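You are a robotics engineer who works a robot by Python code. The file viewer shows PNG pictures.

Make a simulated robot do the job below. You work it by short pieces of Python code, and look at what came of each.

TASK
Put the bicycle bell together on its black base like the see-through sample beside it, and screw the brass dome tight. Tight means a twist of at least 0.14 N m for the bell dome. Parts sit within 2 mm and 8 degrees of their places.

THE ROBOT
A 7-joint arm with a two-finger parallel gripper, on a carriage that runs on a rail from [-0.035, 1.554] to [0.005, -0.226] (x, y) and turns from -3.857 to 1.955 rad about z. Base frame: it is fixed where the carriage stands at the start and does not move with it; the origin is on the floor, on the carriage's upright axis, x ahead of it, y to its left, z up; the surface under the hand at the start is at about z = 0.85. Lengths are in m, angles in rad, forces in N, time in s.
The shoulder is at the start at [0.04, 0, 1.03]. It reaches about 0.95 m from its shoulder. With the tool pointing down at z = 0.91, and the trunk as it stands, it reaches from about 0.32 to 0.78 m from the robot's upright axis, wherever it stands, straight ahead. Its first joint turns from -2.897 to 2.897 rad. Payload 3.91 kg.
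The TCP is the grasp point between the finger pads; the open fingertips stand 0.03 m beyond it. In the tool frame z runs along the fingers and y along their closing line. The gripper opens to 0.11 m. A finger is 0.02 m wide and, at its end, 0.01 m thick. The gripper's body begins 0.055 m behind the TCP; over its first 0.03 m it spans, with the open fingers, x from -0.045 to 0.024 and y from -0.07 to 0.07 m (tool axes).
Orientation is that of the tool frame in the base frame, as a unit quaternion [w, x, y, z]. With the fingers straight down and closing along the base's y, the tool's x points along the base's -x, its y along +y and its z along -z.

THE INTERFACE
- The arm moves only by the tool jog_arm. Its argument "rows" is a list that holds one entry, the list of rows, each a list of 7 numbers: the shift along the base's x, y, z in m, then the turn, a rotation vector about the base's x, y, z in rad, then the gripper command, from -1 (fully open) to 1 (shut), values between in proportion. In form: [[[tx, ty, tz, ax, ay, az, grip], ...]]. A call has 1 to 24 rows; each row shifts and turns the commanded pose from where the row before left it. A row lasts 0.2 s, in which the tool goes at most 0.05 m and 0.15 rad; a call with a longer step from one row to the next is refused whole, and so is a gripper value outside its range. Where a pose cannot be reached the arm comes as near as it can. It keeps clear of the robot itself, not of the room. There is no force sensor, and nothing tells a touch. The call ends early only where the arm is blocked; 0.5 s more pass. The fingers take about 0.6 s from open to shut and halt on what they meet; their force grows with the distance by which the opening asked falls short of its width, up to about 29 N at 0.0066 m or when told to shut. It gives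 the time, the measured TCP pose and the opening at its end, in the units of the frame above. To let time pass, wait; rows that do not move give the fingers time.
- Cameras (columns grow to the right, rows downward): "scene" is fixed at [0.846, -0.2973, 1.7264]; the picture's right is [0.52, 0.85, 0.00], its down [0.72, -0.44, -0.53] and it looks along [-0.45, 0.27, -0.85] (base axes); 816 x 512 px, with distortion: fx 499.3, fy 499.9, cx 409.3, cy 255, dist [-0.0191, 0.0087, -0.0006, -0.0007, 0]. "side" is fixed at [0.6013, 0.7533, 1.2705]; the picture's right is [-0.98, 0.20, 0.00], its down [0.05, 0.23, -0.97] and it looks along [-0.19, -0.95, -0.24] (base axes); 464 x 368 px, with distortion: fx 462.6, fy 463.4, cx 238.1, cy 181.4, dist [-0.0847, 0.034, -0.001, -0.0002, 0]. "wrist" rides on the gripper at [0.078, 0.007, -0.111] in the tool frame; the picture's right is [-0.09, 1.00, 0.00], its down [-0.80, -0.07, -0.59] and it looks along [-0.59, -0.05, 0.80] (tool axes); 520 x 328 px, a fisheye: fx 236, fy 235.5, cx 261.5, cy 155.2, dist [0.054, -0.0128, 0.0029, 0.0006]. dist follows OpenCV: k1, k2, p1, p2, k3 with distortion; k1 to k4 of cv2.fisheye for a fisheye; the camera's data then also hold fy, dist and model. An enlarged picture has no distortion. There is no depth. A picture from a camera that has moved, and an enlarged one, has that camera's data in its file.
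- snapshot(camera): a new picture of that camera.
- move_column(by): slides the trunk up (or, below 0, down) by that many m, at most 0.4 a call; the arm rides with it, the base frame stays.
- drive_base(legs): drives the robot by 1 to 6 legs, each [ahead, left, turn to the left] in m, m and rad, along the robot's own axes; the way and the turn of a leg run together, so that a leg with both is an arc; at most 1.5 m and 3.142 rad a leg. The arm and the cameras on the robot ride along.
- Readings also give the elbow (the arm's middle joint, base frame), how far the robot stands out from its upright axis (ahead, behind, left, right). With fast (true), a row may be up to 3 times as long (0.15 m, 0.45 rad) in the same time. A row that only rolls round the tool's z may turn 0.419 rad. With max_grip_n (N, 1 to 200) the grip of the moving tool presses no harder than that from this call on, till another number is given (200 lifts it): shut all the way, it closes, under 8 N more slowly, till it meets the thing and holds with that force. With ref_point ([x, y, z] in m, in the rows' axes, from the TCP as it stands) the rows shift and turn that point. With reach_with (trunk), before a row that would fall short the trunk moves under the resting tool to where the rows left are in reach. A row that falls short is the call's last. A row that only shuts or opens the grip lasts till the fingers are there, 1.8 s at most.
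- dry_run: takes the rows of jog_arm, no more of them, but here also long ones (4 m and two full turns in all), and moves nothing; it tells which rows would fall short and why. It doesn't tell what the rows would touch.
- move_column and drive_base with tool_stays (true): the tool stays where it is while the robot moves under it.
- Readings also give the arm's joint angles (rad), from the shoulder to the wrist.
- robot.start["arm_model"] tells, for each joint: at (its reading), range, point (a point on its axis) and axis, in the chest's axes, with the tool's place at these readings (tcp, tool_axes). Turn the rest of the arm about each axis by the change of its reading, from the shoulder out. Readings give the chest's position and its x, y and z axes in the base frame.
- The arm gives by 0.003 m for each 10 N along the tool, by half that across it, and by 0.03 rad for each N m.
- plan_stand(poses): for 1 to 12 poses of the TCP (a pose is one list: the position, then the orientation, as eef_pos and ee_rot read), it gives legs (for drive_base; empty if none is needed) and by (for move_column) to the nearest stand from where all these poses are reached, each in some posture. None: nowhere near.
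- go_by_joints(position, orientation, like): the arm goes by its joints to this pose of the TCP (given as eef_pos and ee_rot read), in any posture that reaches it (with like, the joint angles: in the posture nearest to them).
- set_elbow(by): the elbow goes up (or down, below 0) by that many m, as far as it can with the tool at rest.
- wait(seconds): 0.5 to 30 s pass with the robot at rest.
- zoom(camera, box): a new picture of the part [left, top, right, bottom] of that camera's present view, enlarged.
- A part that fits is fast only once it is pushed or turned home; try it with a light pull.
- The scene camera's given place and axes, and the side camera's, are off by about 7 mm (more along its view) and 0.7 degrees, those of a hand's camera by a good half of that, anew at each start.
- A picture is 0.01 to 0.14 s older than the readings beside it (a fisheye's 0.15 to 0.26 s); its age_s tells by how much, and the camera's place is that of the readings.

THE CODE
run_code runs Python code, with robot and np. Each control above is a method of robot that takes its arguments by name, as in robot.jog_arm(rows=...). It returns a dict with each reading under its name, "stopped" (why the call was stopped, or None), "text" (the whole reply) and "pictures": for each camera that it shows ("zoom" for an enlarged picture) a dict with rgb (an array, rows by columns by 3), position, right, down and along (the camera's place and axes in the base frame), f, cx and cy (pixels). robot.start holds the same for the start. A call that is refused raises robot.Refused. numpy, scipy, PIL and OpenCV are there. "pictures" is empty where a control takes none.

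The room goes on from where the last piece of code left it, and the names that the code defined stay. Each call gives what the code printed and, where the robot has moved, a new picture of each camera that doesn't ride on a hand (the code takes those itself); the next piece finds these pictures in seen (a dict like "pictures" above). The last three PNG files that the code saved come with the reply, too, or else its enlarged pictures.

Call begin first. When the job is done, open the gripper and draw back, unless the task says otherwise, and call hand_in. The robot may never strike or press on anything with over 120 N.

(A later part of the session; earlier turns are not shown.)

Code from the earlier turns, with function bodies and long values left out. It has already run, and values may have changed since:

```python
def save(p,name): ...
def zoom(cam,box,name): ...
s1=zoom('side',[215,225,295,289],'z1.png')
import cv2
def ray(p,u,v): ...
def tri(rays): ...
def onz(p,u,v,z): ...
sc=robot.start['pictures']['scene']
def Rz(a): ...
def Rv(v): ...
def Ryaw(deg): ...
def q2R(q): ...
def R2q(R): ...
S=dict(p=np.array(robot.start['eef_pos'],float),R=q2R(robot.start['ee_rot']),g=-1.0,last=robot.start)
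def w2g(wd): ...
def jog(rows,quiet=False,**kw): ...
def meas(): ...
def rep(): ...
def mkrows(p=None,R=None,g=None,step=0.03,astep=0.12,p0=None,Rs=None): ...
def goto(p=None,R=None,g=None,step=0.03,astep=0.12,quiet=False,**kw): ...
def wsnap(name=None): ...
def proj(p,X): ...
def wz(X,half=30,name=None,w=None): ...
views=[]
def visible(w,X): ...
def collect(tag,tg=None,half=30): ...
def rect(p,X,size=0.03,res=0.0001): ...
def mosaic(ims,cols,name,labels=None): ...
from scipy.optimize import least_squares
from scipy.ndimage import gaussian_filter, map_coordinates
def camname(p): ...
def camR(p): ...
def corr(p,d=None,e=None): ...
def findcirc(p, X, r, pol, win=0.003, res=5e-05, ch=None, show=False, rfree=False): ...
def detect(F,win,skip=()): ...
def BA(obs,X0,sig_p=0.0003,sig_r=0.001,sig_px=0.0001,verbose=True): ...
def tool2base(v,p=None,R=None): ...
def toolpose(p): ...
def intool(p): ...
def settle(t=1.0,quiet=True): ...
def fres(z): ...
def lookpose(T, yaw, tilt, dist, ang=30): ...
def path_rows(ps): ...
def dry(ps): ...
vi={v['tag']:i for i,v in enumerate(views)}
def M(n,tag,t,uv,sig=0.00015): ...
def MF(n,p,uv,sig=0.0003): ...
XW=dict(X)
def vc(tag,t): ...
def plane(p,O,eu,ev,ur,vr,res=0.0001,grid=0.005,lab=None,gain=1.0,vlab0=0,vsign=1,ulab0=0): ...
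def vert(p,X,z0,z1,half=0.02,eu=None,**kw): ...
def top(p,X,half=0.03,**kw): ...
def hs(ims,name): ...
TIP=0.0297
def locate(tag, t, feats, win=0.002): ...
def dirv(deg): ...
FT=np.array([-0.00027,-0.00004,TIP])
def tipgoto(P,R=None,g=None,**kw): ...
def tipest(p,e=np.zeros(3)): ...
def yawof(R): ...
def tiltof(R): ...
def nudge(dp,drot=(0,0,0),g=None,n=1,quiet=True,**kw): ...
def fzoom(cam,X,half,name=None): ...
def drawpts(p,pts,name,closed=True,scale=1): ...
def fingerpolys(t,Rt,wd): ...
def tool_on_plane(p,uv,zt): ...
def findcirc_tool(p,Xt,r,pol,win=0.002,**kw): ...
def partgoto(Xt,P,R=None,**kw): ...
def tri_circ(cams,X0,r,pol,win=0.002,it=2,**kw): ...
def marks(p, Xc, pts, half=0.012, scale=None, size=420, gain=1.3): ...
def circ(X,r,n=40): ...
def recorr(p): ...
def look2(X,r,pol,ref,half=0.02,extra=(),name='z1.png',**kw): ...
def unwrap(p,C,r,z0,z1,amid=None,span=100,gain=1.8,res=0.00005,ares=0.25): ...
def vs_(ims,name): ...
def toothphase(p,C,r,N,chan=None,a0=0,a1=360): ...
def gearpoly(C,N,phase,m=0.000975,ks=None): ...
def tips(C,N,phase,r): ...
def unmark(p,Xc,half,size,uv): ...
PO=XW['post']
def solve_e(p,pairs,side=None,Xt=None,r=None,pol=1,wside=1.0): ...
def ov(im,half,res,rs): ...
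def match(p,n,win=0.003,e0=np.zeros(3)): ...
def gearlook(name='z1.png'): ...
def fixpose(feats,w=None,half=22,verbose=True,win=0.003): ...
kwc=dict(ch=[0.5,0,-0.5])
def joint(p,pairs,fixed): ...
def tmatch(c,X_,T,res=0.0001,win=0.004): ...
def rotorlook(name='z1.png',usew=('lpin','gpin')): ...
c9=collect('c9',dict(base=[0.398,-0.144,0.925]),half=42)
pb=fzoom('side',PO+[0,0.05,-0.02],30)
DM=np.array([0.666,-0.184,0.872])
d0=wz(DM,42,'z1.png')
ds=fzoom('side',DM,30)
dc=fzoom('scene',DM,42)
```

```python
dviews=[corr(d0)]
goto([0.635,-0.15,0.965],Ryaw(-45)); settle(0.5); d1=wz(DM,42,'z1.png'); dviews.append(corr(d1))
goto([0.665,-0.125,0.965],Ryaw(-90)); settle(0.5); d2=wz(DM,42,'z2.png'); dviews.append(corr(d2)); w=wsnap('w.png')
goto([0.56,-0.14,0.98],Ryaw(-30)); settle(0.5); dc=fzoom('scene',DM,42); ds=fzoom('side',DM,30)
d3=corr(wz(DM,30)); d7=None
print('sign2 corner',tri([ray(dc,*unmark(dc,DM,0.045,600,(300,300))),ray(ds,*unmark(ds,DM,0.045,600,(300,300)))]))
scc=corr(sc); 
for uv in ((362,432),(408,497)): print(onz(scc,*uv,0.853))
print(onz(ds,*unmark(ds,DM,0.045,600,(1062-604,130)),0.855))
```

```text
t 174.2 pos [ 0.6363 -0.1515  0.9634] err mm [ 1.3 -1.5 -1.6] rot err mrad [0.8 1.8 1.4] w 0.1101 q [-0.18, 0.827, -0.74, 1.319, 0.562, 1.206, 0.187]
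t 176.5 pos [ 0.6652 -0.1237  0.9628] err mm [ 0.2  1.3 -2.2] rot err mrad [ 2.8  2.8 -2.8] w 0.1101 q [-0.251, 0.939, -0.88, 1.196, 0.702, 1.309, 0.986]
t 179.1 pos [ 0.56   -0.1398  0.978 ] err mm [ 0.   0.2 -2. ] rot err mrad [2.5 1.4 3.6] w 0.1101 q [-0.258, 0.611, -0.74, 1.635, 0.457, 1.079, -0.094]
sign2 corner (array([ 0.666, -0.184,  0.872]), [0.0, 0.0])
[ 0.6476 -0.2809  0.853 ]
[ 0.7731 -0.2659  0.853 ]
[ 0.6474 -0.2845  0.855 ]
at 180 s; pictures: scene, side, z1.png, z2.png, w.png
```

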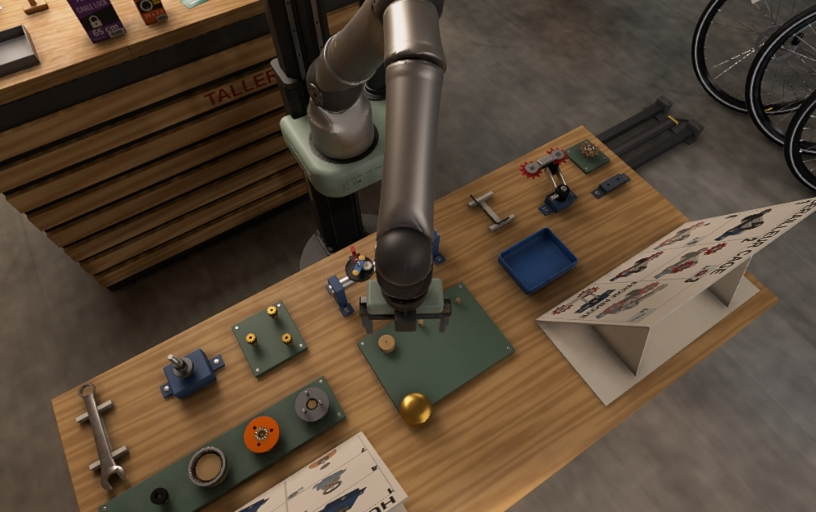

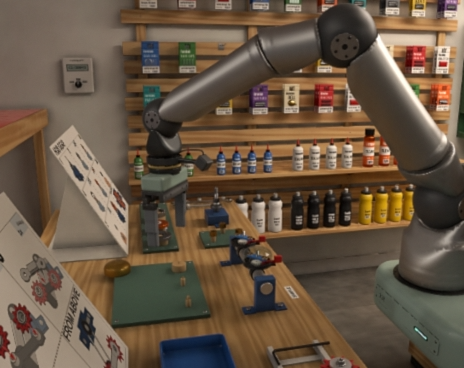

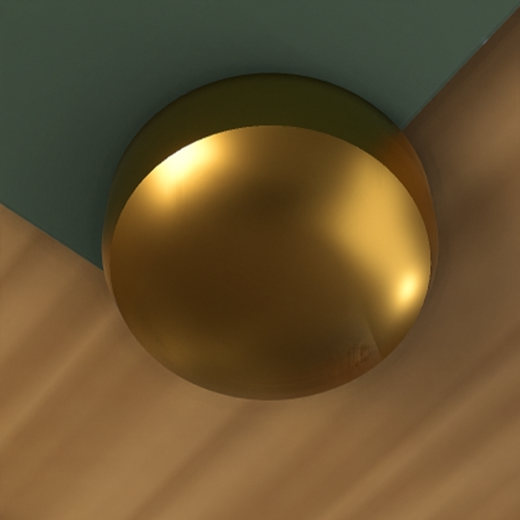

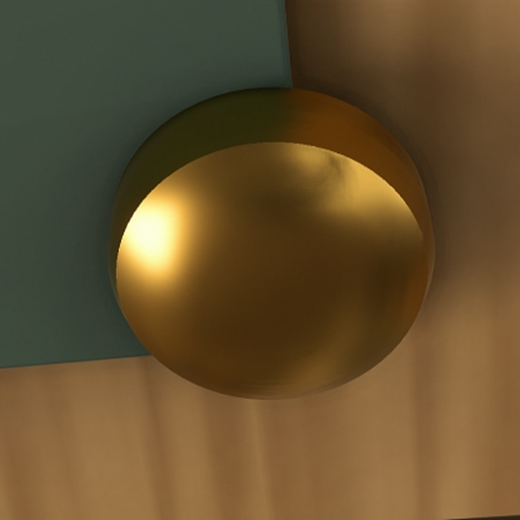

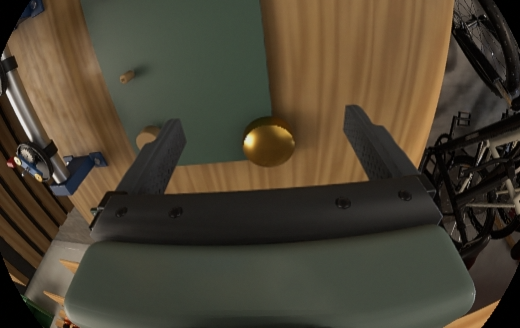

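```python
from scipy.spatial import ConvexHull
def dome_pts(C,Rd,prof,n=96):
    th=np.linspace(0,2*np.pi,n,endpoint=False); out=[]
    for r,h in prof: out.append(np.array(C)+np.c_[r*np.cos(th),r*np.sin(th),np.full(n,h)]@Rd.T)
    return np.array(out)
def shift(c,e):
    q=dict(c); q['position']=c['position']+e; return q
def outline(c,C,Rd,prof):
    P=dome_pts(C,Rd,prof); uv=proj(c,P.reshape(-1,3)); h=ConvexHull(uv); return uv[h.vertices]
def resample(poly,step):
    q=np.vstack([poly,poly[:1]]); s=np.r_[0,np.cumsum(np.linalg.norm(np.diff(q,axis=0),axis=1))]; t=np.arange(0,s[-1],step)
    pts=np.c_[np.interp(t,s,q[:,0]),np.interp(t,s,q[:,1])]; tn=np.roll(pts,-1,0)-np.roll(pts,1,0); tn/=np.linalg.norm(tn,axis=1)[:,None]
    return pts,np.c_[tn[:,1],-tn[:,0]]
def edges(c,pts,nr,win,thr=0.04):
    im=np.log(np.asarray(c['rgb']).astype(float)+12); ts=np.arange(-win,win+0.01,0.25); out=[]; tn=np.c_[-nr[:,1],nr[:,0]]
    Pf=0
    for k in (-2,-1,0,1,2):
        Q=pts[:,None,:]+ts[None,:,None]*nr[:,None,:]+k*tn[:,None,:]
        Pf=Pf+np.stack([map_coordinates(im[...,ch],[Q[...,1],Q[...,0]],order=1,mode='nearest') for ch in range(3)],-1)/5
    g=np.linalg.norm(gaussian_filter(Pf,(0,3,0),order=(0,1,0)),axis=-1)*4
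    g2=g*np.exp(-0.5*(ts/(win*0.8))**2); j=g2.argmax(1); ok=(g[np.arange(len(j)),j]>thr)&(j>0)&(j<len(ts)-1)
    return pts[ok]+ts[j[ok],None]*nr[ok]
def sdist(poly,pts):
    a=poly; b=np.roll(poly,-1,0); t=b-a; L=np.linalg.norm(t,axis=1); n=np.c_[t[:,1],-t[:,0]]/L[:,None]
    return (pts@n.T-(a*n).sum(1)).max(1)
def mkprof(z): return [(z[0],0),(z[1],z[2]),(z[3],z[4]),(0.020,z[5]),(0.012,z[6]),(0.005,z[7])]
def fitdome(cams,C,tilt,pz,freeprof=True,wins=(0.003,0.0015,0.0008,0.0005),sig_e=0.0005,masks=None,sig_t=1.0):
    E_=np.zeros((len(cams),3)); z=np.r_[C,tilt,pz,E_.ravel()]; z_init=z.copy(); iswr=[c['position'][2]<1.25 or c.get('wrist') for c in cams]
    def up(z): return z[:3],Rv([z[3],z[4],0]),mkprof(z[5:13]),z[13:].reshape(-1,3)
    for win in wins:
        C_,Rd,prof,E_=up(z); data=[]
        for k,c in enumerate(cams):
            cc=shift(c,E_[k]); sc_=c['f']/((C_-cc['position'])@cc['along'])
            pts,nr=resample(outline(cc,C_,Rd,prof),5)
            if masks and masks[k]: m=masks[k](pts); pts,nr=pts[m],nr[m]
            e1=edges(c,pts,nr,max(win*sc_,2))
            cr=dome_pts(C_,Rd,[prof[2]])[0]; uv=proj(cc,cr); cp=uv[ConvexHull(uv).vertices]; pts,nr=resample(cp,5); m=sdist(outline(cc,C_,Rd,prof),pts)<-0.0025*sc_
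            if masks and masks[k]: m&=masks[k](pts)
            e2=edges(c,pts[m],nr[m],max(win*sc_,2)) if m.any() else np.zeros((0,2))
            data.append((e1,e2,sc_))
        def res(z):
            C_,Rd,prof,E_=up(z); r=[]
            for k,c in enumerate(cams):
                cc=shift(c,E_[k]); e1,e2,sc_=data[k]
                r+=list(sdist(outline(cc,C_,Rd,prof),e1)/sc_/0.0002)
                if len(e2):
                    uv=proj(cc,dome_pts(C_,Rd,[prof[2]])[0]); r+=list(sdist(uv[ConvexHull(uv).vertices],e2)/sc_/0.0002)
                r+=list(E_[k]/(sig_e if iswr[k] else 0.00005))
            r+=list((z[5:13]-z_init[5:13])/(0.003 if freeprof else 1e-6))+list((z[3:5]-z_init[3:5])/sig_t)
            return np.array(r)
        o=least_squares(res,z,loss='cauchy',x_scale=0.001,diff_step=None,max_nfev=30); z=o.x
    C_,Rd,prof,E_=up(z); ims=[]
    for k,c in enumerate(cams):
        cc=shift(c,E_[k]); q=dict(cc); im=np.ascontiguousarray(c['rgb']).copy()
        q['rgb']=im; ctr=C_+Rd[:,2]*0.01
        im=marks(q,ctr,[],0.04,size=400); c0=proj(cc,ctr); kk=400/(0.08/np.linalg.norm(ctr-cc['position'])*c['f'])
        for poly in (outline(cc,C_,Rd,prof),proj(cc,dome_pts(C_,Rd,[prof[2]])[0])):
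            for u in resample((poly-c0)*kk+200,6)[0]: cv2.circle(im,(int(round(u[0])),int(round(u[1]))),0,(0,255,0),-1)
        ims.append(im)
    print('C',np.round(C_*1000,2),'axis',np.round(Rd[:,2],4),'tilt deg',round(np.degrees(np.arccos(Rd[2,2])),2),'dir',round(np.degrees(np.arctan2(Rd[1,2],Rd[0,2])),1),'med res',round(np.median(np.abs(o.fun))*0.2,3))
    return z,ims
cams=[dc,ds]+dviews
z,ims=fitdome(cams,[0.667,-0.185,0.858],[0.1,0.12],[0.030,0.030,0.010,0.028,0.015,0.0195,0.022,0.023],wins=(0.004,0.003,0.002,0.001,0.0006))
print(z[5:13]*1000,z[13:].reshape(-1,3)*1000); mosaic(ims,3,'z1.png')
```

```text
C [ 666.42 -185.04  860.23] axis [-0.0002 -0.0012  1.    ] tilt deg 0.07 dir -99.3 med res 0.025
[27.8764 27.9137  6.5139 26.1075 15.3333 18.823  22.     23.    ] [[ 0.0014 -0.0038 -0.0032]
 [ 0.004   0.0011  0.001 ]
 [-2.1846  0.4451  0.258 ]
 [-0.8497 -1.4644  0.2098]
 [-0.276   0.2008 -0.1936]]
at 180 s; pictures: z1.png
```

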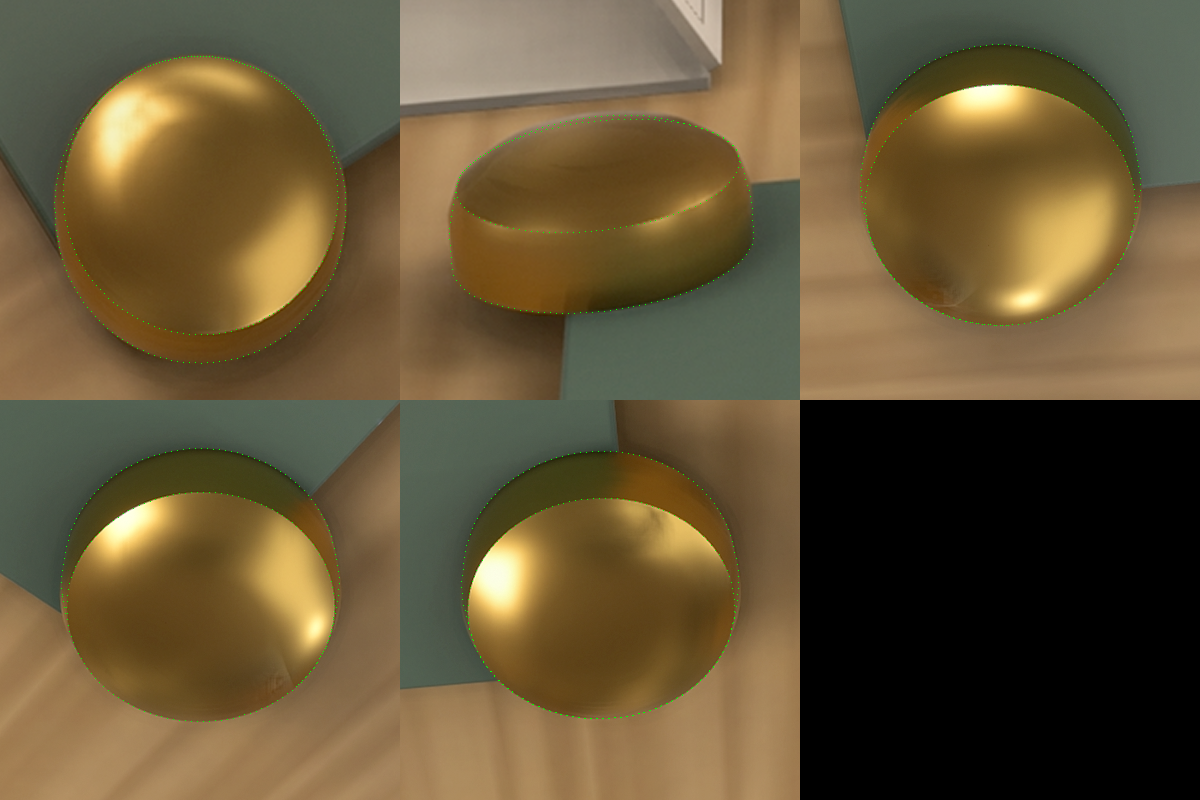

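```python
DC=z[:3].copy(); PZ=z[5:13].copy(); PZ[5]=0.0193; PZ[6]=0.0212; PZ[7]=0.022
tipgoto([DC[0]-0.01,DC[1]+0.01,0.93],Ryaw(-45),w2g(0.074),quiet=True); tipgoto([DC[0],DC[1],0.888],step=0.012); settle(1.0)
def dome_in_tool(p,C0,tilt=(0,0),sig_t=1e-4,masks=None,wins=(0.002,0.001,0.0006),fixz=False):
    # tool frame turned by 180 deg about x so that z is up
    q=intool(p); Fm=np.diag([1.,-1,-1]); q=dict(q)
    for k in ('position','right','down','along'): q[k]=Fm@q[k]
    q['wrist']=True
    zz,ims=fitdome([q],Fm@np.array(C0),tilt,PZ,freeprof=False,wins=wins,sig_e=1e-6,sig_t=sig_t,masks=masks)
    return Fm@zz[:3],zz[3:5],ims[0]
w=wsnap(); p=wz(DC+[0,0,0.01],52,None,w); pt,Rt=toolpose(p)
Ct,tl,im=dome_in_tool(p,Rt.T@(DC-pt)); print('dome in tool',Ct*1000,'expected',Rt.T@(DC-pt)*1000,yawof(Rt),tiltof(Rt)); hs([im,np.asarray(p['rgb'])],'z1.png'); rep()
```

```text
t 182.4 pos [ 0.6674 -0.1854  0.9173] err mm [ 1.14 -0.58 -0.4 ] rot err mrad [ 5.2  2.2 -0.5] w 0.0739 q [-0.063, 0.976, -0.698, 1.148, 0.606, 1.22, 0.171]
C [ -0.01  -0.05 -56.86] axis [0. 0. 1.] tilt deg 0.0 dir 13.9 med res 0.031
dome in tool [-0.007   0.047  56.8595] expected [ 0.5768 -0.4668 56.4733] -45.011528127048564 [-0.24  0.23]
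t 183.4 pos [ 0.6675 -0.1853  0.9174] err mm [ 1.24 -0.48 -0.3 ] rot err mrad [ 5.2  2.2 -0.5] w 0.0739 q [-0.065, 0.976, -0.698, 1.15, 0.606, 1.22, 0.171]
at 183 s; pictures: scene, side, z1.png
```

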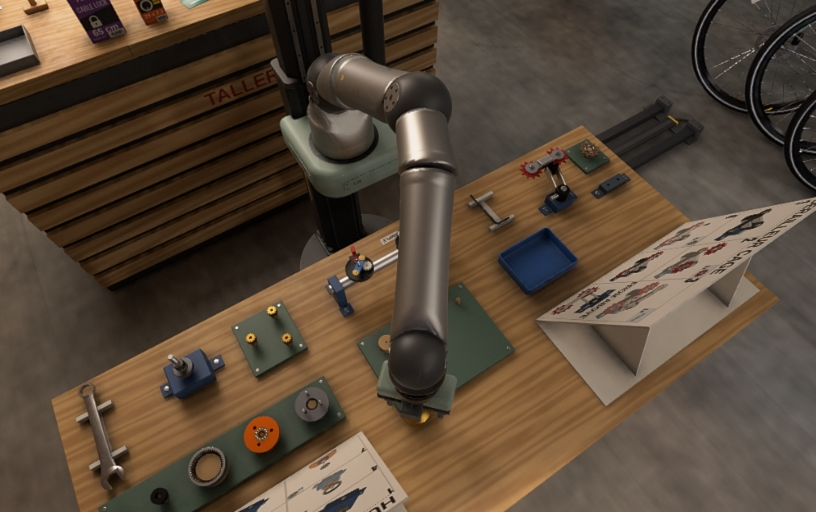

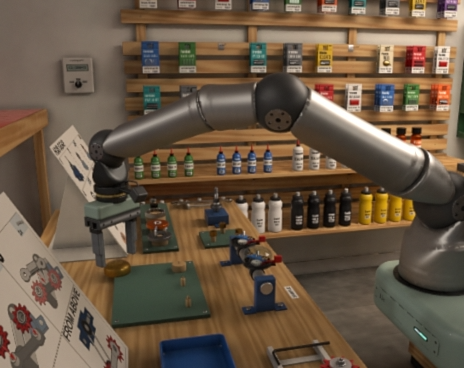

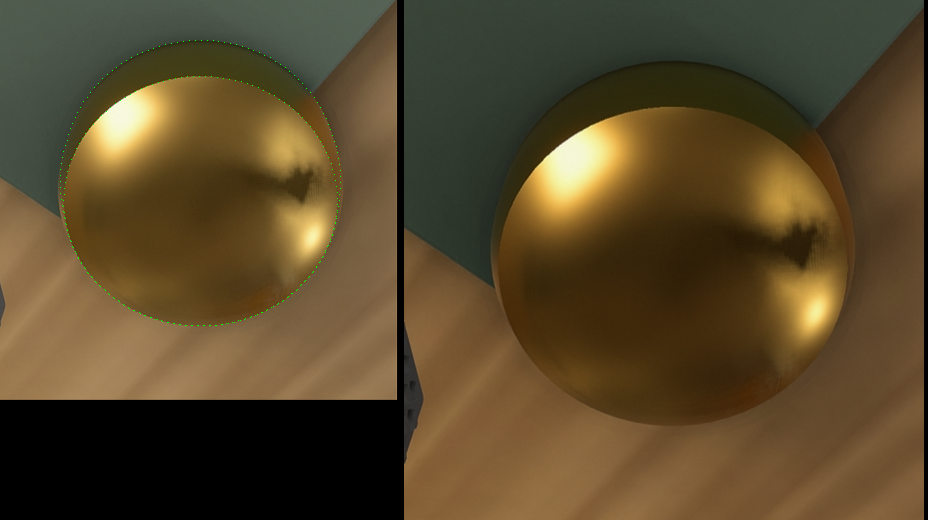

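```python
def levelrot(Rt):
    a=Rt[:,2]; return np.array([-a[1],a[0],0])
def nudge_tip(dp,drot=(0,0,0),n=1,pt_=None,**kw):
    pt_=FT if pt_ is None else pt_; R1=Rv(drot)@S['R']
    return nudge(np.array(dp)+S['R']@pt_-R1@pt_,drot,n=n,**kw)
print(levelrot(Rt))
nudge_tip([0,0,-0.020],levelrot(Rt)*0.8,n=5); settle(0.5)
w=wsnap(); p=wz(DC+[0,0,0.01],56,None,w); pt,Rt=toolpose(p)
Ct,tl,im=dome_in_tool(p,[0,0,0.0368]); print('dome in tool',Ct*1000,yawof(Rt),tiltof(Rt))
nudge_tip(Rt@(Ct-np.array([-0.0001,0,TIP+0.002])),n=3); settle(0.5)
w=wsnap(); p=wz(DC+[0,0,0.01],56,None,w); pt,Rt=toolpose(p)
Ct,tl,im=dome_in_tool(p,[0,0,0.0317]); print('dome in tool',Ct*1000,yawof(Rt),tiltof(Rt)); hs([im,np.asarray(p['rgb'])],'z1.png'); rep()
pb=fzoom('side',DC+[0,0,0.01],32,'z2.png')
```

```text
[-0.004  -0.0043  0.    ]
C [  0.25  -0.52 -36.37] axis [-0. -0.  1.] tilt deg 0.0 dir -175.2 med res 0.028
dome in tool [ 0.2463  0.5238 36.37  ] -44.89019658802969 [ 0.18 -0.13]
C [ -0.45   0.06 -32.3 ] axis [-0. -0.  1.] tilt deg 0.0 dir -176.8 med res 0.028
dome in tool [-0.448  -0.0594 32.3021] -44.99125191230183 [ 0.17 -0.1 ]
t 186.6 pos [ 0.6677 -0.1849  0.8929] err mm [ 1.4  -0.78 -0.13] rot err mrad [ 1.7 -0.3  1.4] w 0.0739 q [-0.065, 0.997, -0.682, 1.18, 0.616, 1.161, 0.161]
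at 187 s; pictures: scene, side, z1.png, z2.png
```

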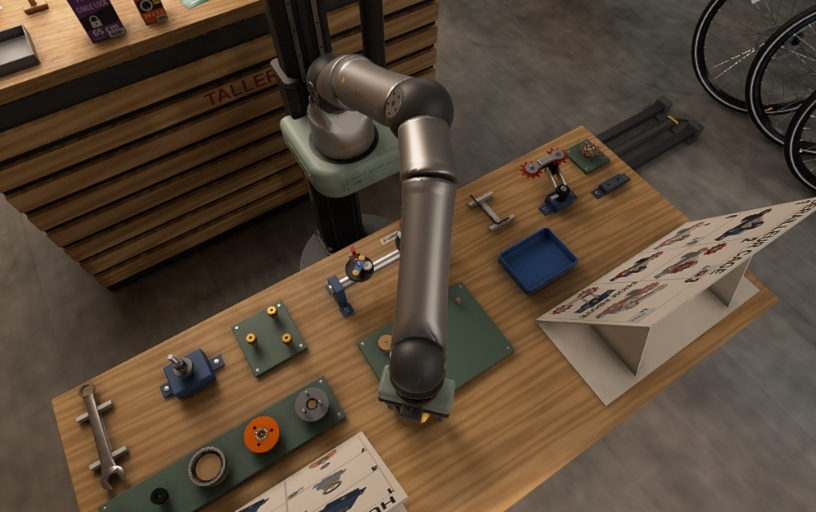

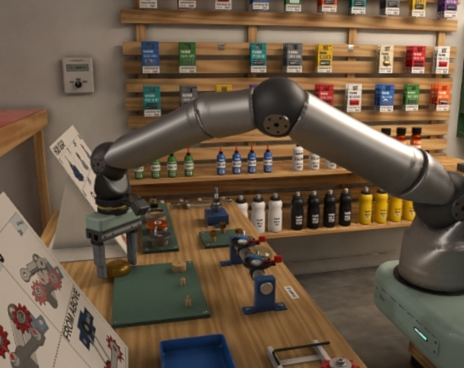

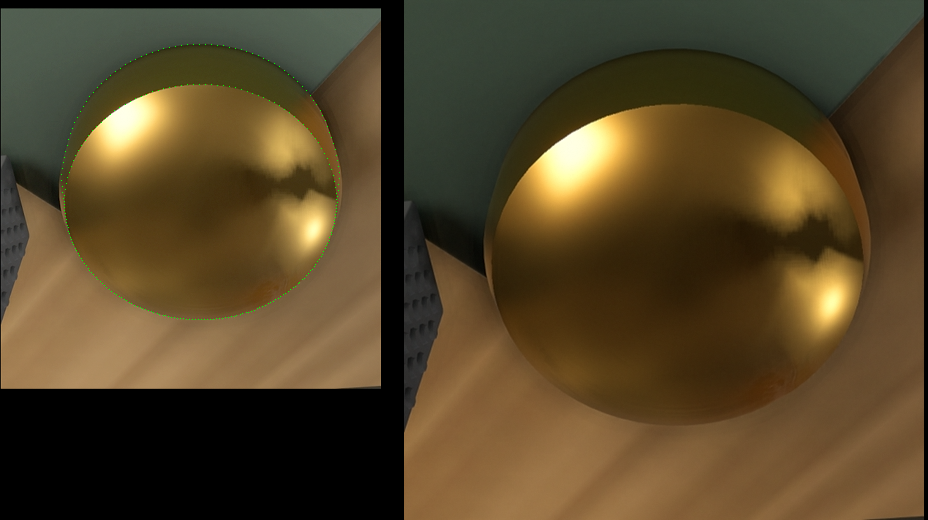

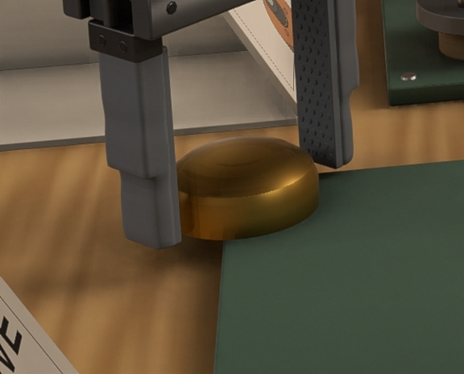

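```python
nudge([0,0,-0.001]); jog([[0,0,0,0,0,0,w2g(0.062)]]*4,quiet=True); settle(0.5)
p=wz(DC+[0,0,0.01],56); Ct,tl,im=dome_in_tool(p,Ct-[0,0,0.001]); print('dome in tool',Ct*1000)
o=jog([[0,0,0,0,0,0,1]],max_grip_n=14); settle(0.5,False)
p=wz(DC+[0,0,0.01],56); Ct0,tl,im0=dome_in_tool(p,Ct,sig_t=0.05); print('dome in tool',Ct0*1000)
nudge([0,0,0.02],n=4); settle(0.5,False)
p=wz(DC+[0,0,0.03],56); Ct1,tl1,im1=dome_in_tool(p,Ct,sig_t=0.05); print('dome in tool',Ct1*1000); hs([im0,im1],'z1.png')
pb=fzoom('side',DC+[0,0,0.02],32,'z2.png')
```

```text
C [ -0.4   -0.01 -31.28] axis [-0. -0.  1.] tilt deg 0.0 dir -176.6 med res 0.031
dome in tool [-0.3971  0.008  31.2797]
t 189.7 pos [ 0.6674 -0.1851  0.8915] err mm [ 1.1  -0.98 -0.53] rot err mrad [4.3 0.8 1.4] w 0.0556 q [-0.065, 0.998, -0.682, 1.18, 0.616, 1.159, 0.161]
t 190.2 pos [ 0.6674 -0.1851  0.8915] err mm [ 1.1  -0.98 -0.53] rot err mrad [4.3 0.8 1.4] w 0.0556 q [-0.065, 0.998, -0.682, 1.18, 0.616, 1.161, 0.161]
C [ -0.18   0.13 -30.94] axis [-0.0104 -0.0064  0.9999] tilt deg 0.7 dir -148.1 med res 0.024
dome in tool [-0.1781 -0.1328 30.9406]
t 191.8 pos [ 0.6682 -0.1845  0.91  ] err mm [ 1.9  -0.38 -2.03] rot err mrad [4.3 0.8 1.4] w 0.0556 q [-0.079, 0.984, -0.717, 1.168, 0.628, 1.201, 0.157]
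C [ -0.33   0.15 -31.14] axis [-0.0069 -0.007   1.    ] tilt deg 0.56 dir -134.9 med res 0.018
dome in tool [-0.333  -0.1518 31.14  ]
at 192 s; pictures: scene, side, z1.png, z2.png
```

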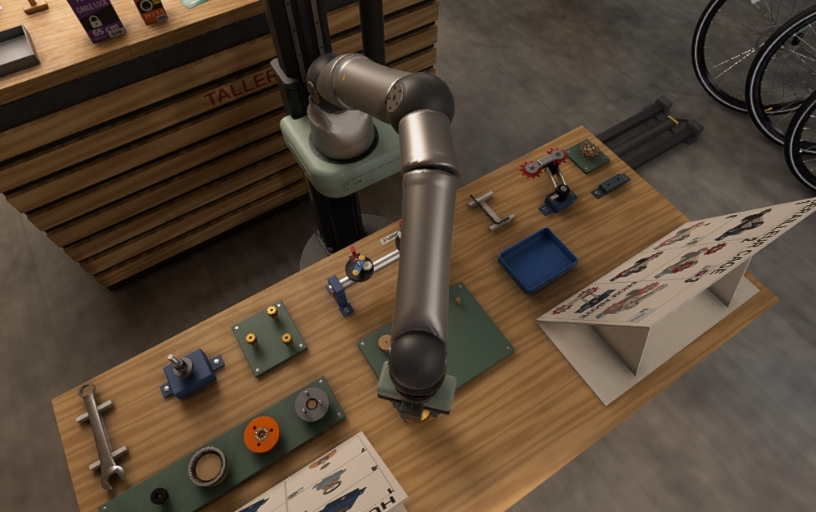

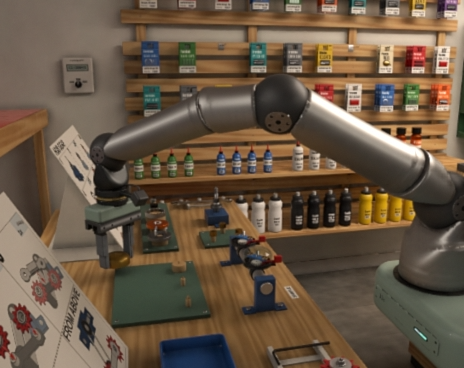

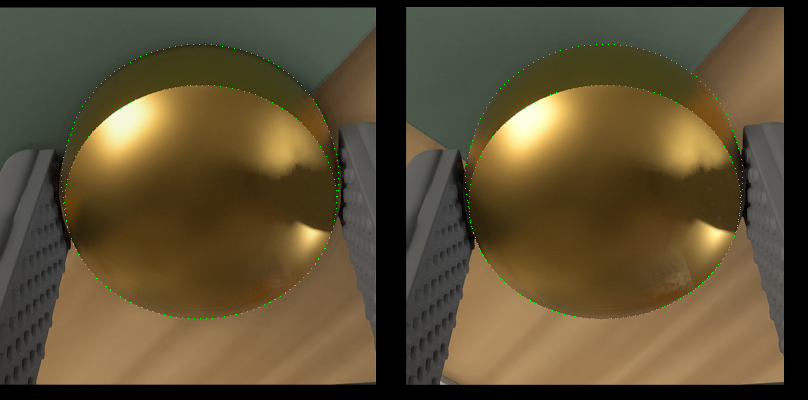

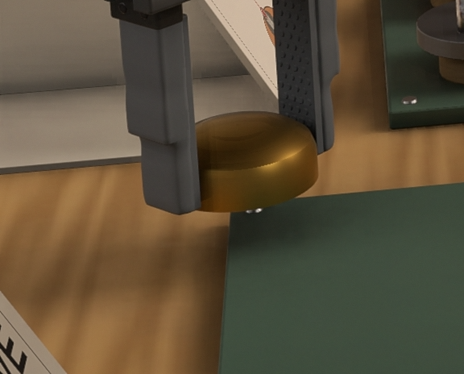

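```python
DT=np.array([-0.00035,-0.0001,0.0312]); Rd0=Ryaw(-10)
nudge([0,0,0.04],n=3); partgoto(DT,[0.60,-0.17,0.97],Ryaw(-35),quiet=True)
partgoto(DT,[PO[0],PO[1],0.97],Rd0,quiet=True); partgoto(DT,[PO[0],PO[1],0.9395],step=0.008); settle(0.5)
w=wsnap('w.png'); pt,Rt=toolpose(w); H0=pt+Rt@DT
p=wz(H0+[-0.008,0,0.005],66,'z1.png',w); pa=fzoom('scene',H0,42); pb=fzoom('side',H0,30)
hs([marks(c,H0,[circ(H0,0.0279)],0.05,size=600) for c in (pa,pb)],'z2.png'); print((H0-PO)*1000,yawof(Rt),tiltof(Rt))
```

```text
t 196.8 pos [ 0.4032 -0.1463  0.9695] err mm [ 0.59  0.41 -1.2 ] rot err mrad [ 2.2  1.8 -1.7] w 0.0556 q [-0.319, 0.248, -0.784, 2.154, 0.239, 0.827, -0.436]
[ 0.2198  0.4502 -6.1524] -10.155436660013406 [ 0.02 -0.05]
at 197 s; pictures: scene, side, w.png, z1.png, z2.png
```

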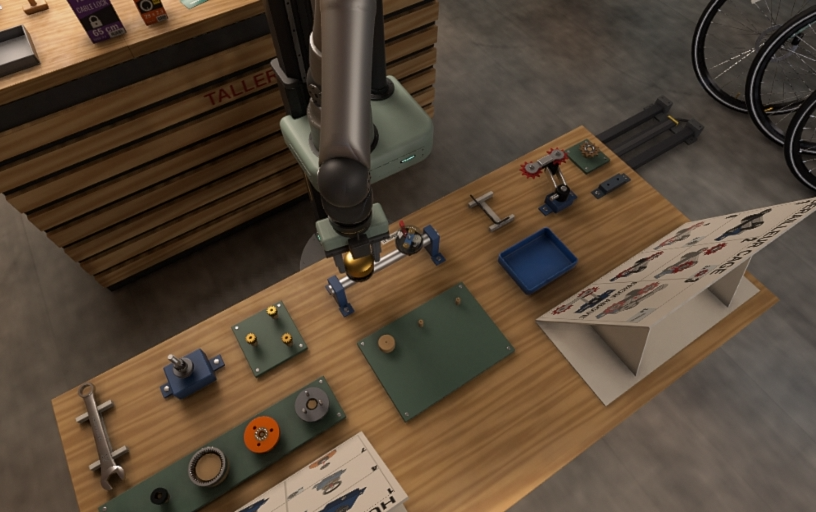

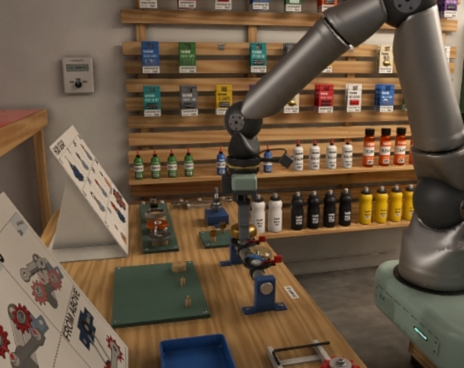

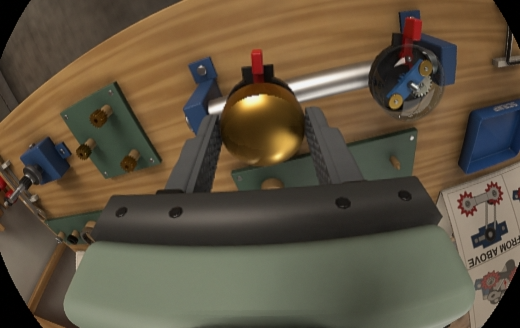

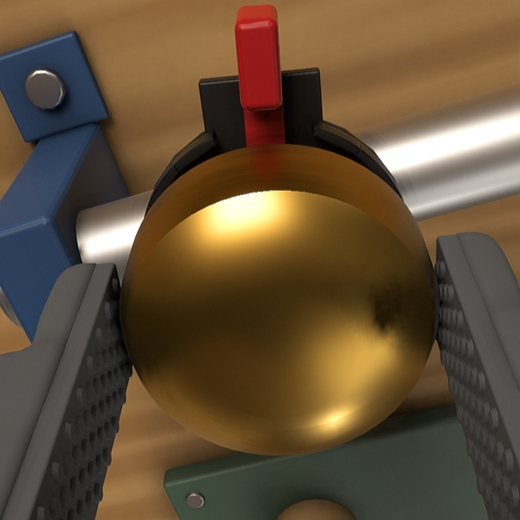

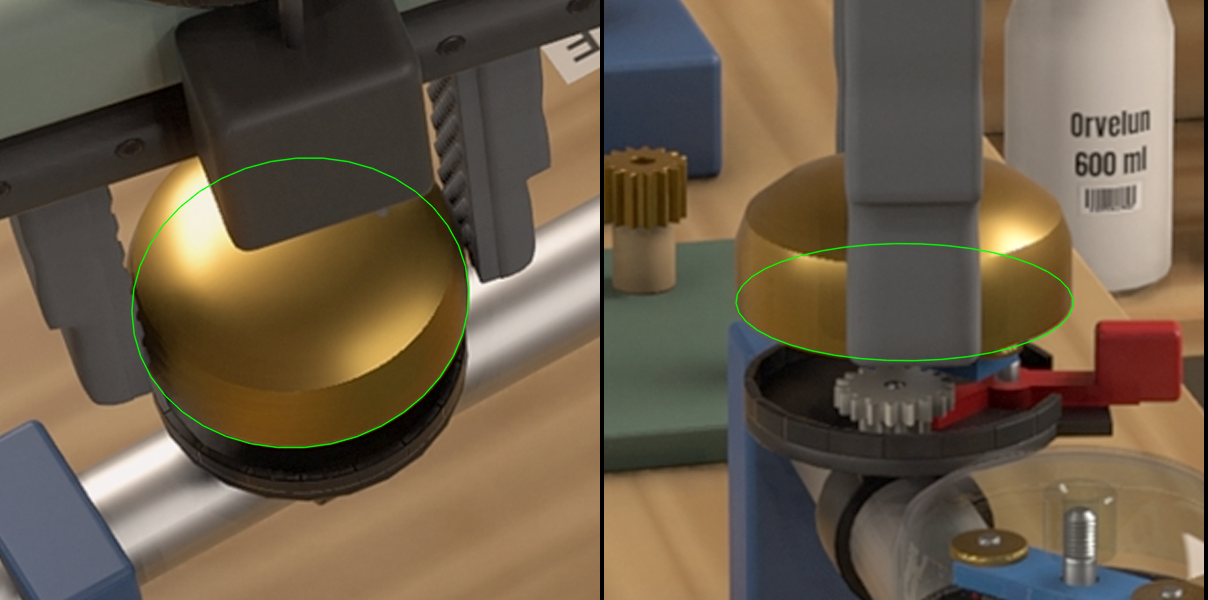

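```python
for n in ('sA','sB'):
    Wc,err,ss,_=tri_circ([vc(t,'samp') for t in ('c1','c2','c4')],XW[n]-[0,0,0.00095],0.0058,-1,**kwc); print(n,(Wc-XW[n])*1000,err,ss)
def boxpts(pt,Rt,xr,yr,zr): return np.array([pt+Rt@np.array([x,y,z_]) for x in xr for y in yr for z_ in zr])
def handmask(c,pt,Rt,wd,margin=0.0015):
    boxes=[boxpts(pt,Rt,(-0.0115,0.0115),(s*(wd/2-0.0005),s*(wd/2+0.016)),(0.031,-0.06)) for s in (1,-1)]
    ctr=pt+Rt@DT
    boxes=[b for b in boxes if (b.mean(0)-ctr)[:2]@(c['position']-ctr)[:2]>-0.01*np.linalg.norm((c['position']-ctr)[:2])]
    boxes+=[boxpts(pt,Rt,(-0.03,0.026),(-0.072,0.072),(-0.04,-0.2)),boxpts(pt,Rt,(-0.048,0),(-0.02,0.02),(-0.05,-0.1)),boxpts(pt,Rt,(0.05,0.11),(-0.02,0.03),(-0.09,-0.14))]
    hulls=[]
    for b in boxes:
        uv=proj(c,b); hulls.append(uv[ConvexHull(uv).vertices])
    k=c['f']/np.linalg.norm(c['position']-pt)
    return lambda pts: np.all([sdist(h,pts)>margin*k for h in hulls],axis=0)
def domelook(name='z1.png',C0=None,wrist=True,sig_t=0.02):
    w=wsnap(); pt,Rt=toolpose(w); H0=pt+Rt@DT if C0 is None else np.array(C0); wd=S['last']['width']
    pa=fzoom('scene',H0,42); pb=fzoom('side',H0,30)
    zz,ims=fitdome([pa,pb],H0,[0,0],PZ,freeprof=False,wins=(0.002,0.001,0.0006),masks=[handmask(c,pt,Rt,wd) for c in (pa,pb)],sig_t=sig_t)
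    print('fixed cams: offset',np.round((zz[:2]-PO[:2])*1000,2),'bottom z',round(zz[2]*1000,2),'cmd z',round((S['p']+S['R']@DT)[2]*1000,2),'yaw',round(yawof(Rt),2),'cmd yaw',round(yawof(S['R']),2),tiltof(Rt))
    if wrist:
        p=wz(H0+[0,0,0.01],56,None,w); Ct,tl,im=dome_in_tool(p,Rt.T@(zz[:3]-pt),sig_t=0.02); ims.append(im); print('in tool',np.round(Ct*1000,2))
    hs(ims,name); return zz[:3],pa,pb,w
Cw,pa,pb,w=domelook()
t,Rt,e,ps=fixpose([(XW[n]-[0,0,0.00095],0.0058,-1,kwc) for n in ('sA','sB')],w); print('wrist-based',(t+Rt@(DT-FT)-PO)*1000)
```

```text
sA [-0.0198 -0.0555 -1.0857] [0.0001, 0.0, 0.0001] [np.float64(0.88), np.float64(0.72), np.float64(0.4)]
sB [ 0.3902 -0.0641 -1.9042] [0.0003, 0.0002, 0.0001] [np.float64(0.7), np.float64(0.54), np.float64(0.4)]
C [ 403.38 -146.35  939.45] axis [0.0053 0.0084 1.    ] tilt deg 0.57 dir 58.0 med res 0.052
fixed cams: offset [0.44 0.52] bottom z 939.45 cmd z 939.5 yaw -10.16 cmd yaw -10.0 [ 0.02 -0.05]
C [ -0.12   0.08 -30.73] axis [-0.0098 -0.0059  0.9999] tilt deg 0.66 dir -148.7 med res 0.035
in tool [-0.12 -0.08 30.73]
e [-0.13 -0.56  0.99] res [(0.09, 0.86), (0.09, 0.82)] tip [ 402.96 -146.9   941.58] cmd tip [ 402.87 -146.79  941.  ] yaw -10.16 [ 0.02 -0.05] w 0.0556
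wrist-based [ 0.0912 -0.1058 -5.1659]
at 197 s; pictures: z1.png
```

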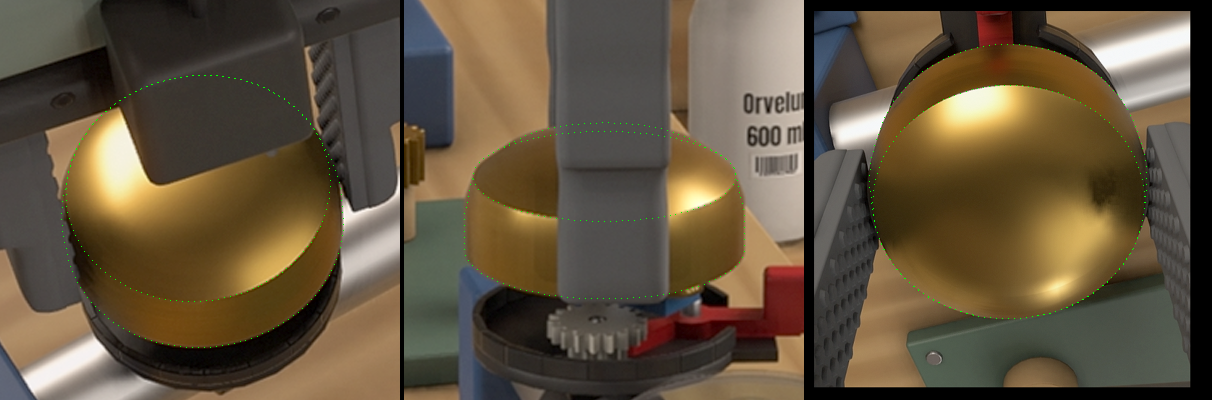

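```python
nudge([-0.0002,-0.0003,-0.0038],n=4); settle(0.5)
Cw,pa,pb,w=domelook(wrist=False)
```

```text
C [ 403.08 -147.33  936.  ] axis [0.0041 0.0097 0.9999] tilt deg 0.6 dir 66.8 med res 0.074
fixed cams: offset [ 0.15 -0.47] bottom z 936.0 cmd z 935.7 yaw -10.13 cmd yaw -10.0 [0.   0.04]
at 199 s; pictures: scene, side, z1.png
```

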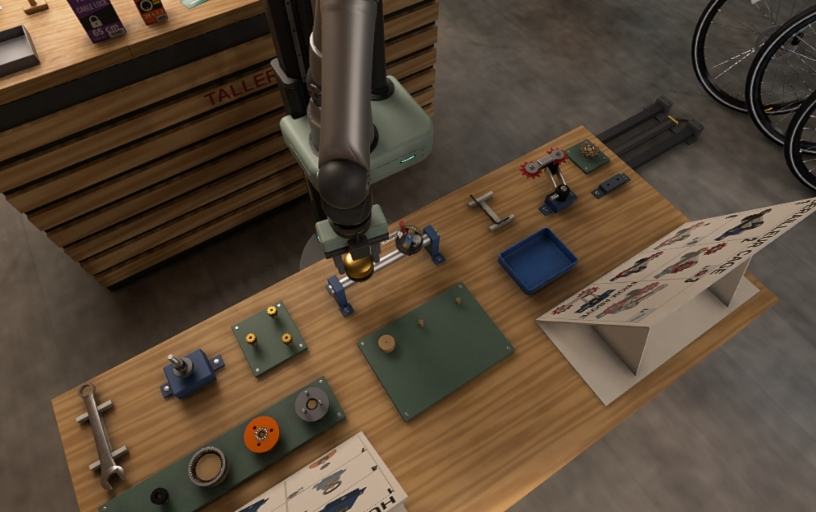

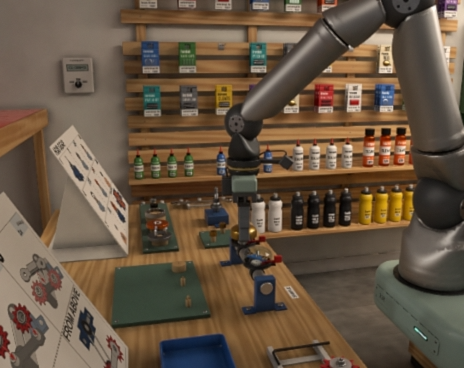

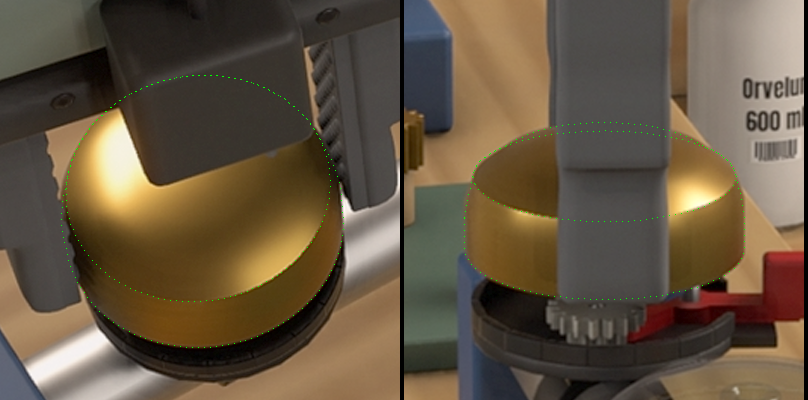

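```python
for k in range(4):
    nudge([0,0.00015 if k==0 else 0,-0.001],n=2); settle(0.5)
    Cw,pa,pb,w=domelook(wrist=(k==3))
    if Cw[2]-(S['p']+S['R']@DT)[2]>0.0009: break
```

```text
C [ 403.05 -147.35  934.81] axis [0.0042 0.0083 1.    ] tilt deg 0.54 dir 62.9 med res 0.069
fixed cams: offset [ 0.11 -0.49] bottom z 934.81 cmd z 934.7 yaw -10.12 cmd yaw -10.0 [0.03 0.08]
C [ 402.92 -147.42  933.64] axis [0.0058 0.0103 0.9999] tilt deg 0.68 dir 60.4 med res 0.061
fixed cams: offset [-0.01 -0.56] bottom z 933.64 cmd z 933.7 yaw -10.16 cmd yaw -10.0 [-0.14  0.05]
C [ 403.06 -147.23  932.56] axis [0.0055 0.0089 0.9999] tilt deg 0.6 dir 58.5 med res 0.069
fixed cams: offset [ 0.12 -0.36] bottom z 932.56 cmd z 932.7 yaw -10.08 cmd yaw -10.0 [-0.04  0.06]
C [ 402.98 -146.9   931.26] axis [-0.002   0.0092  1.    ] tilt deg 0.54 dir 102.3 med res 0.074
fixed cams: offset [ 0.05 -0.03] bottom z 931.26 cmd z 931.7 yaw -10.06 cmd yaw -10.0 [0.03 0.17]
C [ -0.23   0.04 -31.06] axis [-0.0014 -0.002   1.    ] tilt deg 0.14 dir -124.4 med res 0.029
in tool [-0.23 -0.04 31.06]
at 203 s; pictures: scene, side, z1.png
```

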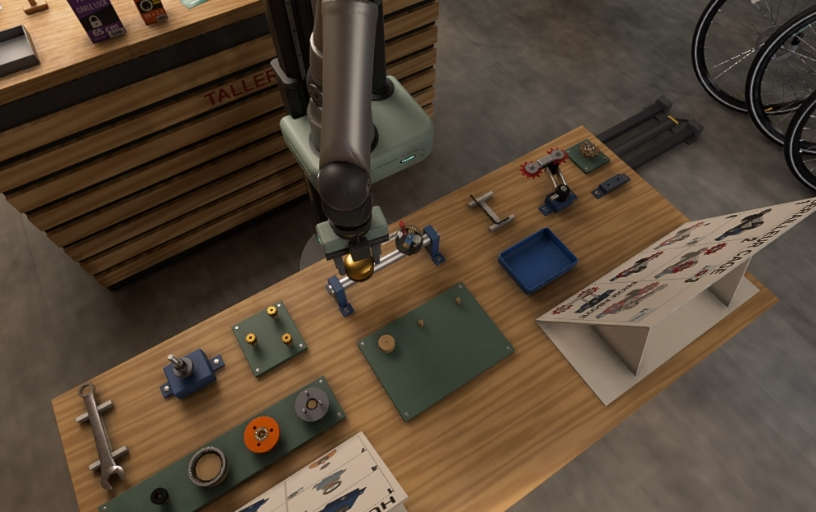

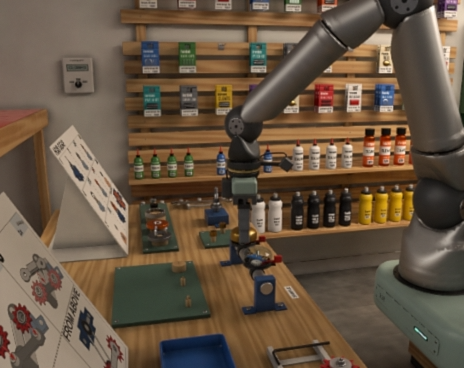

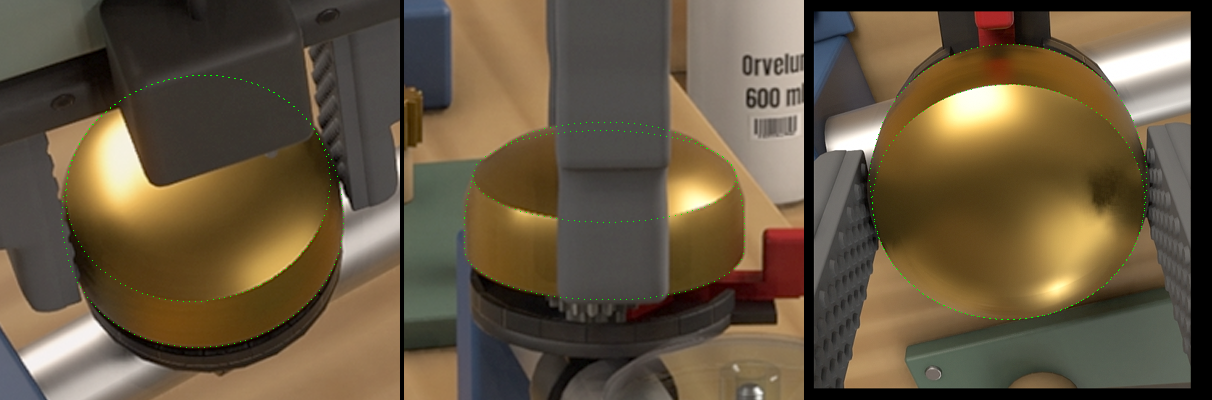

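```python
for k in range(4):
    nudge([0,0,-0.0007],n=2); settle(0.5)
    Cw,pa,pb,w=domelook(wrist=True)
    if Cw[2]-(S['p']+S['R']@DT)[2]>0.0005: break
```

```text
C [ 403.05 -146.89  931.25] axis [-0.002   0.0083  1.    ] tilt deg 0.49 dir 103.5 med res 0.074
fixed cams: offset [ 0.11 -0.03] bottom z 931.25 cmd z 931.0 yaw -10.06 cmd yaw -10.0 [0.03 0.18]
C [ -0.23   0.04 -31.06] axis [-0.0014 -0.0018  1.    ] tilt deg 0.13 dir -127.2 med res 0.024
in tool [-0.23 -0.04 31.06]
C [ 403.09 -146.91  931.33] axis [-0.0019  0.0087  1.    ] tilt deg 0.51 dir 102.0 med res 0.078
fixed cams: offset [ 0.16 -0.04] bottom z 931.33 cmd z 930.3 yaw -10.07 cmd yaw -10.0 [0.04 0.17]
C [ -0.24   0.05 -31.07] axis [-0.0012 -0.0017  1.    ] tilt deg 0.12 dir -125.8 med res 0.026
in tool [-0.24 -0.05 31.07]
at 205 s; pictures: scene, side, z1.png
```

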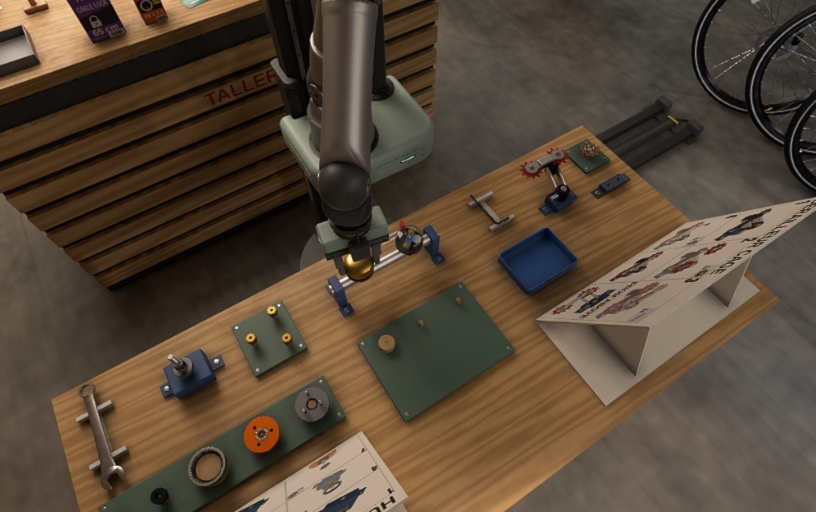

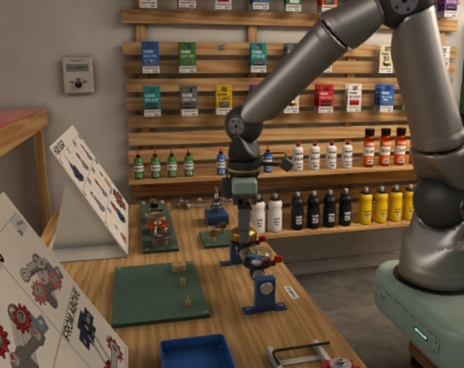

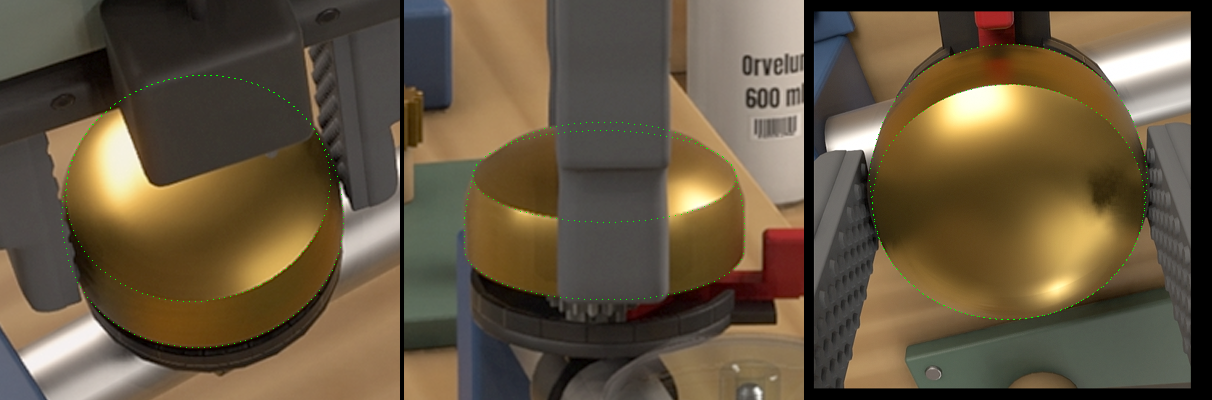

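```python
def turn(to_deg,dz=0,astep=10,ctr=None,g=None,**kw):
    # turn about the vertical through the held dome's centre
    y0=yawof(S['R']); n=int(max(1,np.ceil(abs(to_deg-y0)/astep))); rows=[]; g=S['g'] if g is None else g
    da=np.radians(to_deg-y0)/n; Rc=S['R'].copy()
    for k in range(n):
        R1=Rz(da)@Rc; dp=Rc@DT-R1@DT+[0,0,dz/n]; rows.append(list(dp)+[0,0,da,g]); Rc=R1
    return jog(rows,quiet=True,**kw)
nudge([0,0,0.0004])
turn(-65,dz=-0.0001,astep=7); settle(0.5,False)
Cw,pa,pb,w=domelook(wrist=True,C0=[PO[0],PO[1],0.931])
SPc=XW['spost']
cs=[vc('c4','samp'),corr(s1),fzoom('side',SPc,30)]
ims=[]
for c in cs:
    o_=outline(c,[SPc[0],SPc[1],0.9263],np.eye(3),mkprof(PZ)); ctr=np.array([SPc[0],SPc[1],0.935]); im=marks(c,ctr,[],0.036,size=520,gain=1.6); c0=proj(c,ctr); kk=520/(0.072/np.linalg.norm(ctr-c['position'])*c['f'])
    for u in resample((o_-c0)*kk+260,9)[0]: cv2.circle(im,(int(round(u[0])),int(round(u[1]))),1,(0,255,0),-1)
    ims.append(im)
hs(ims[:2],'z2.png')
```

```text
t 207.8 pos [ 0.4038 -0.1465  0.9631] err mm [1.12 0.16 1.3 ] rot err mrad [ 1.7 -1.1  2.8] w 0.0554 q [-0.492, 0.33, -1.0, 2.164, 0.38, 0.831, 0.386]
C [ 403.18 -146.83  931.2 ] axis [-0.0041  0.0079  1.    ] tilt deg 0.51 dir 117.6 med res 0.073
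fixed cams: offset [0.24 0.03] bottom z 931.2 cmd z 930.6 yaw -64.82 cmd yaw -65.0 [0.08 0.04]
C [ -0.24   0.11 -31.32] axis [-0.0047 -0.001   1.    ] tilt deg 0.28 dir -168.0 med res 0.022
in tool [-0.24 -0.11 31.32]
at 208 s; pictures: scene, side, z1.png, z2.png
```

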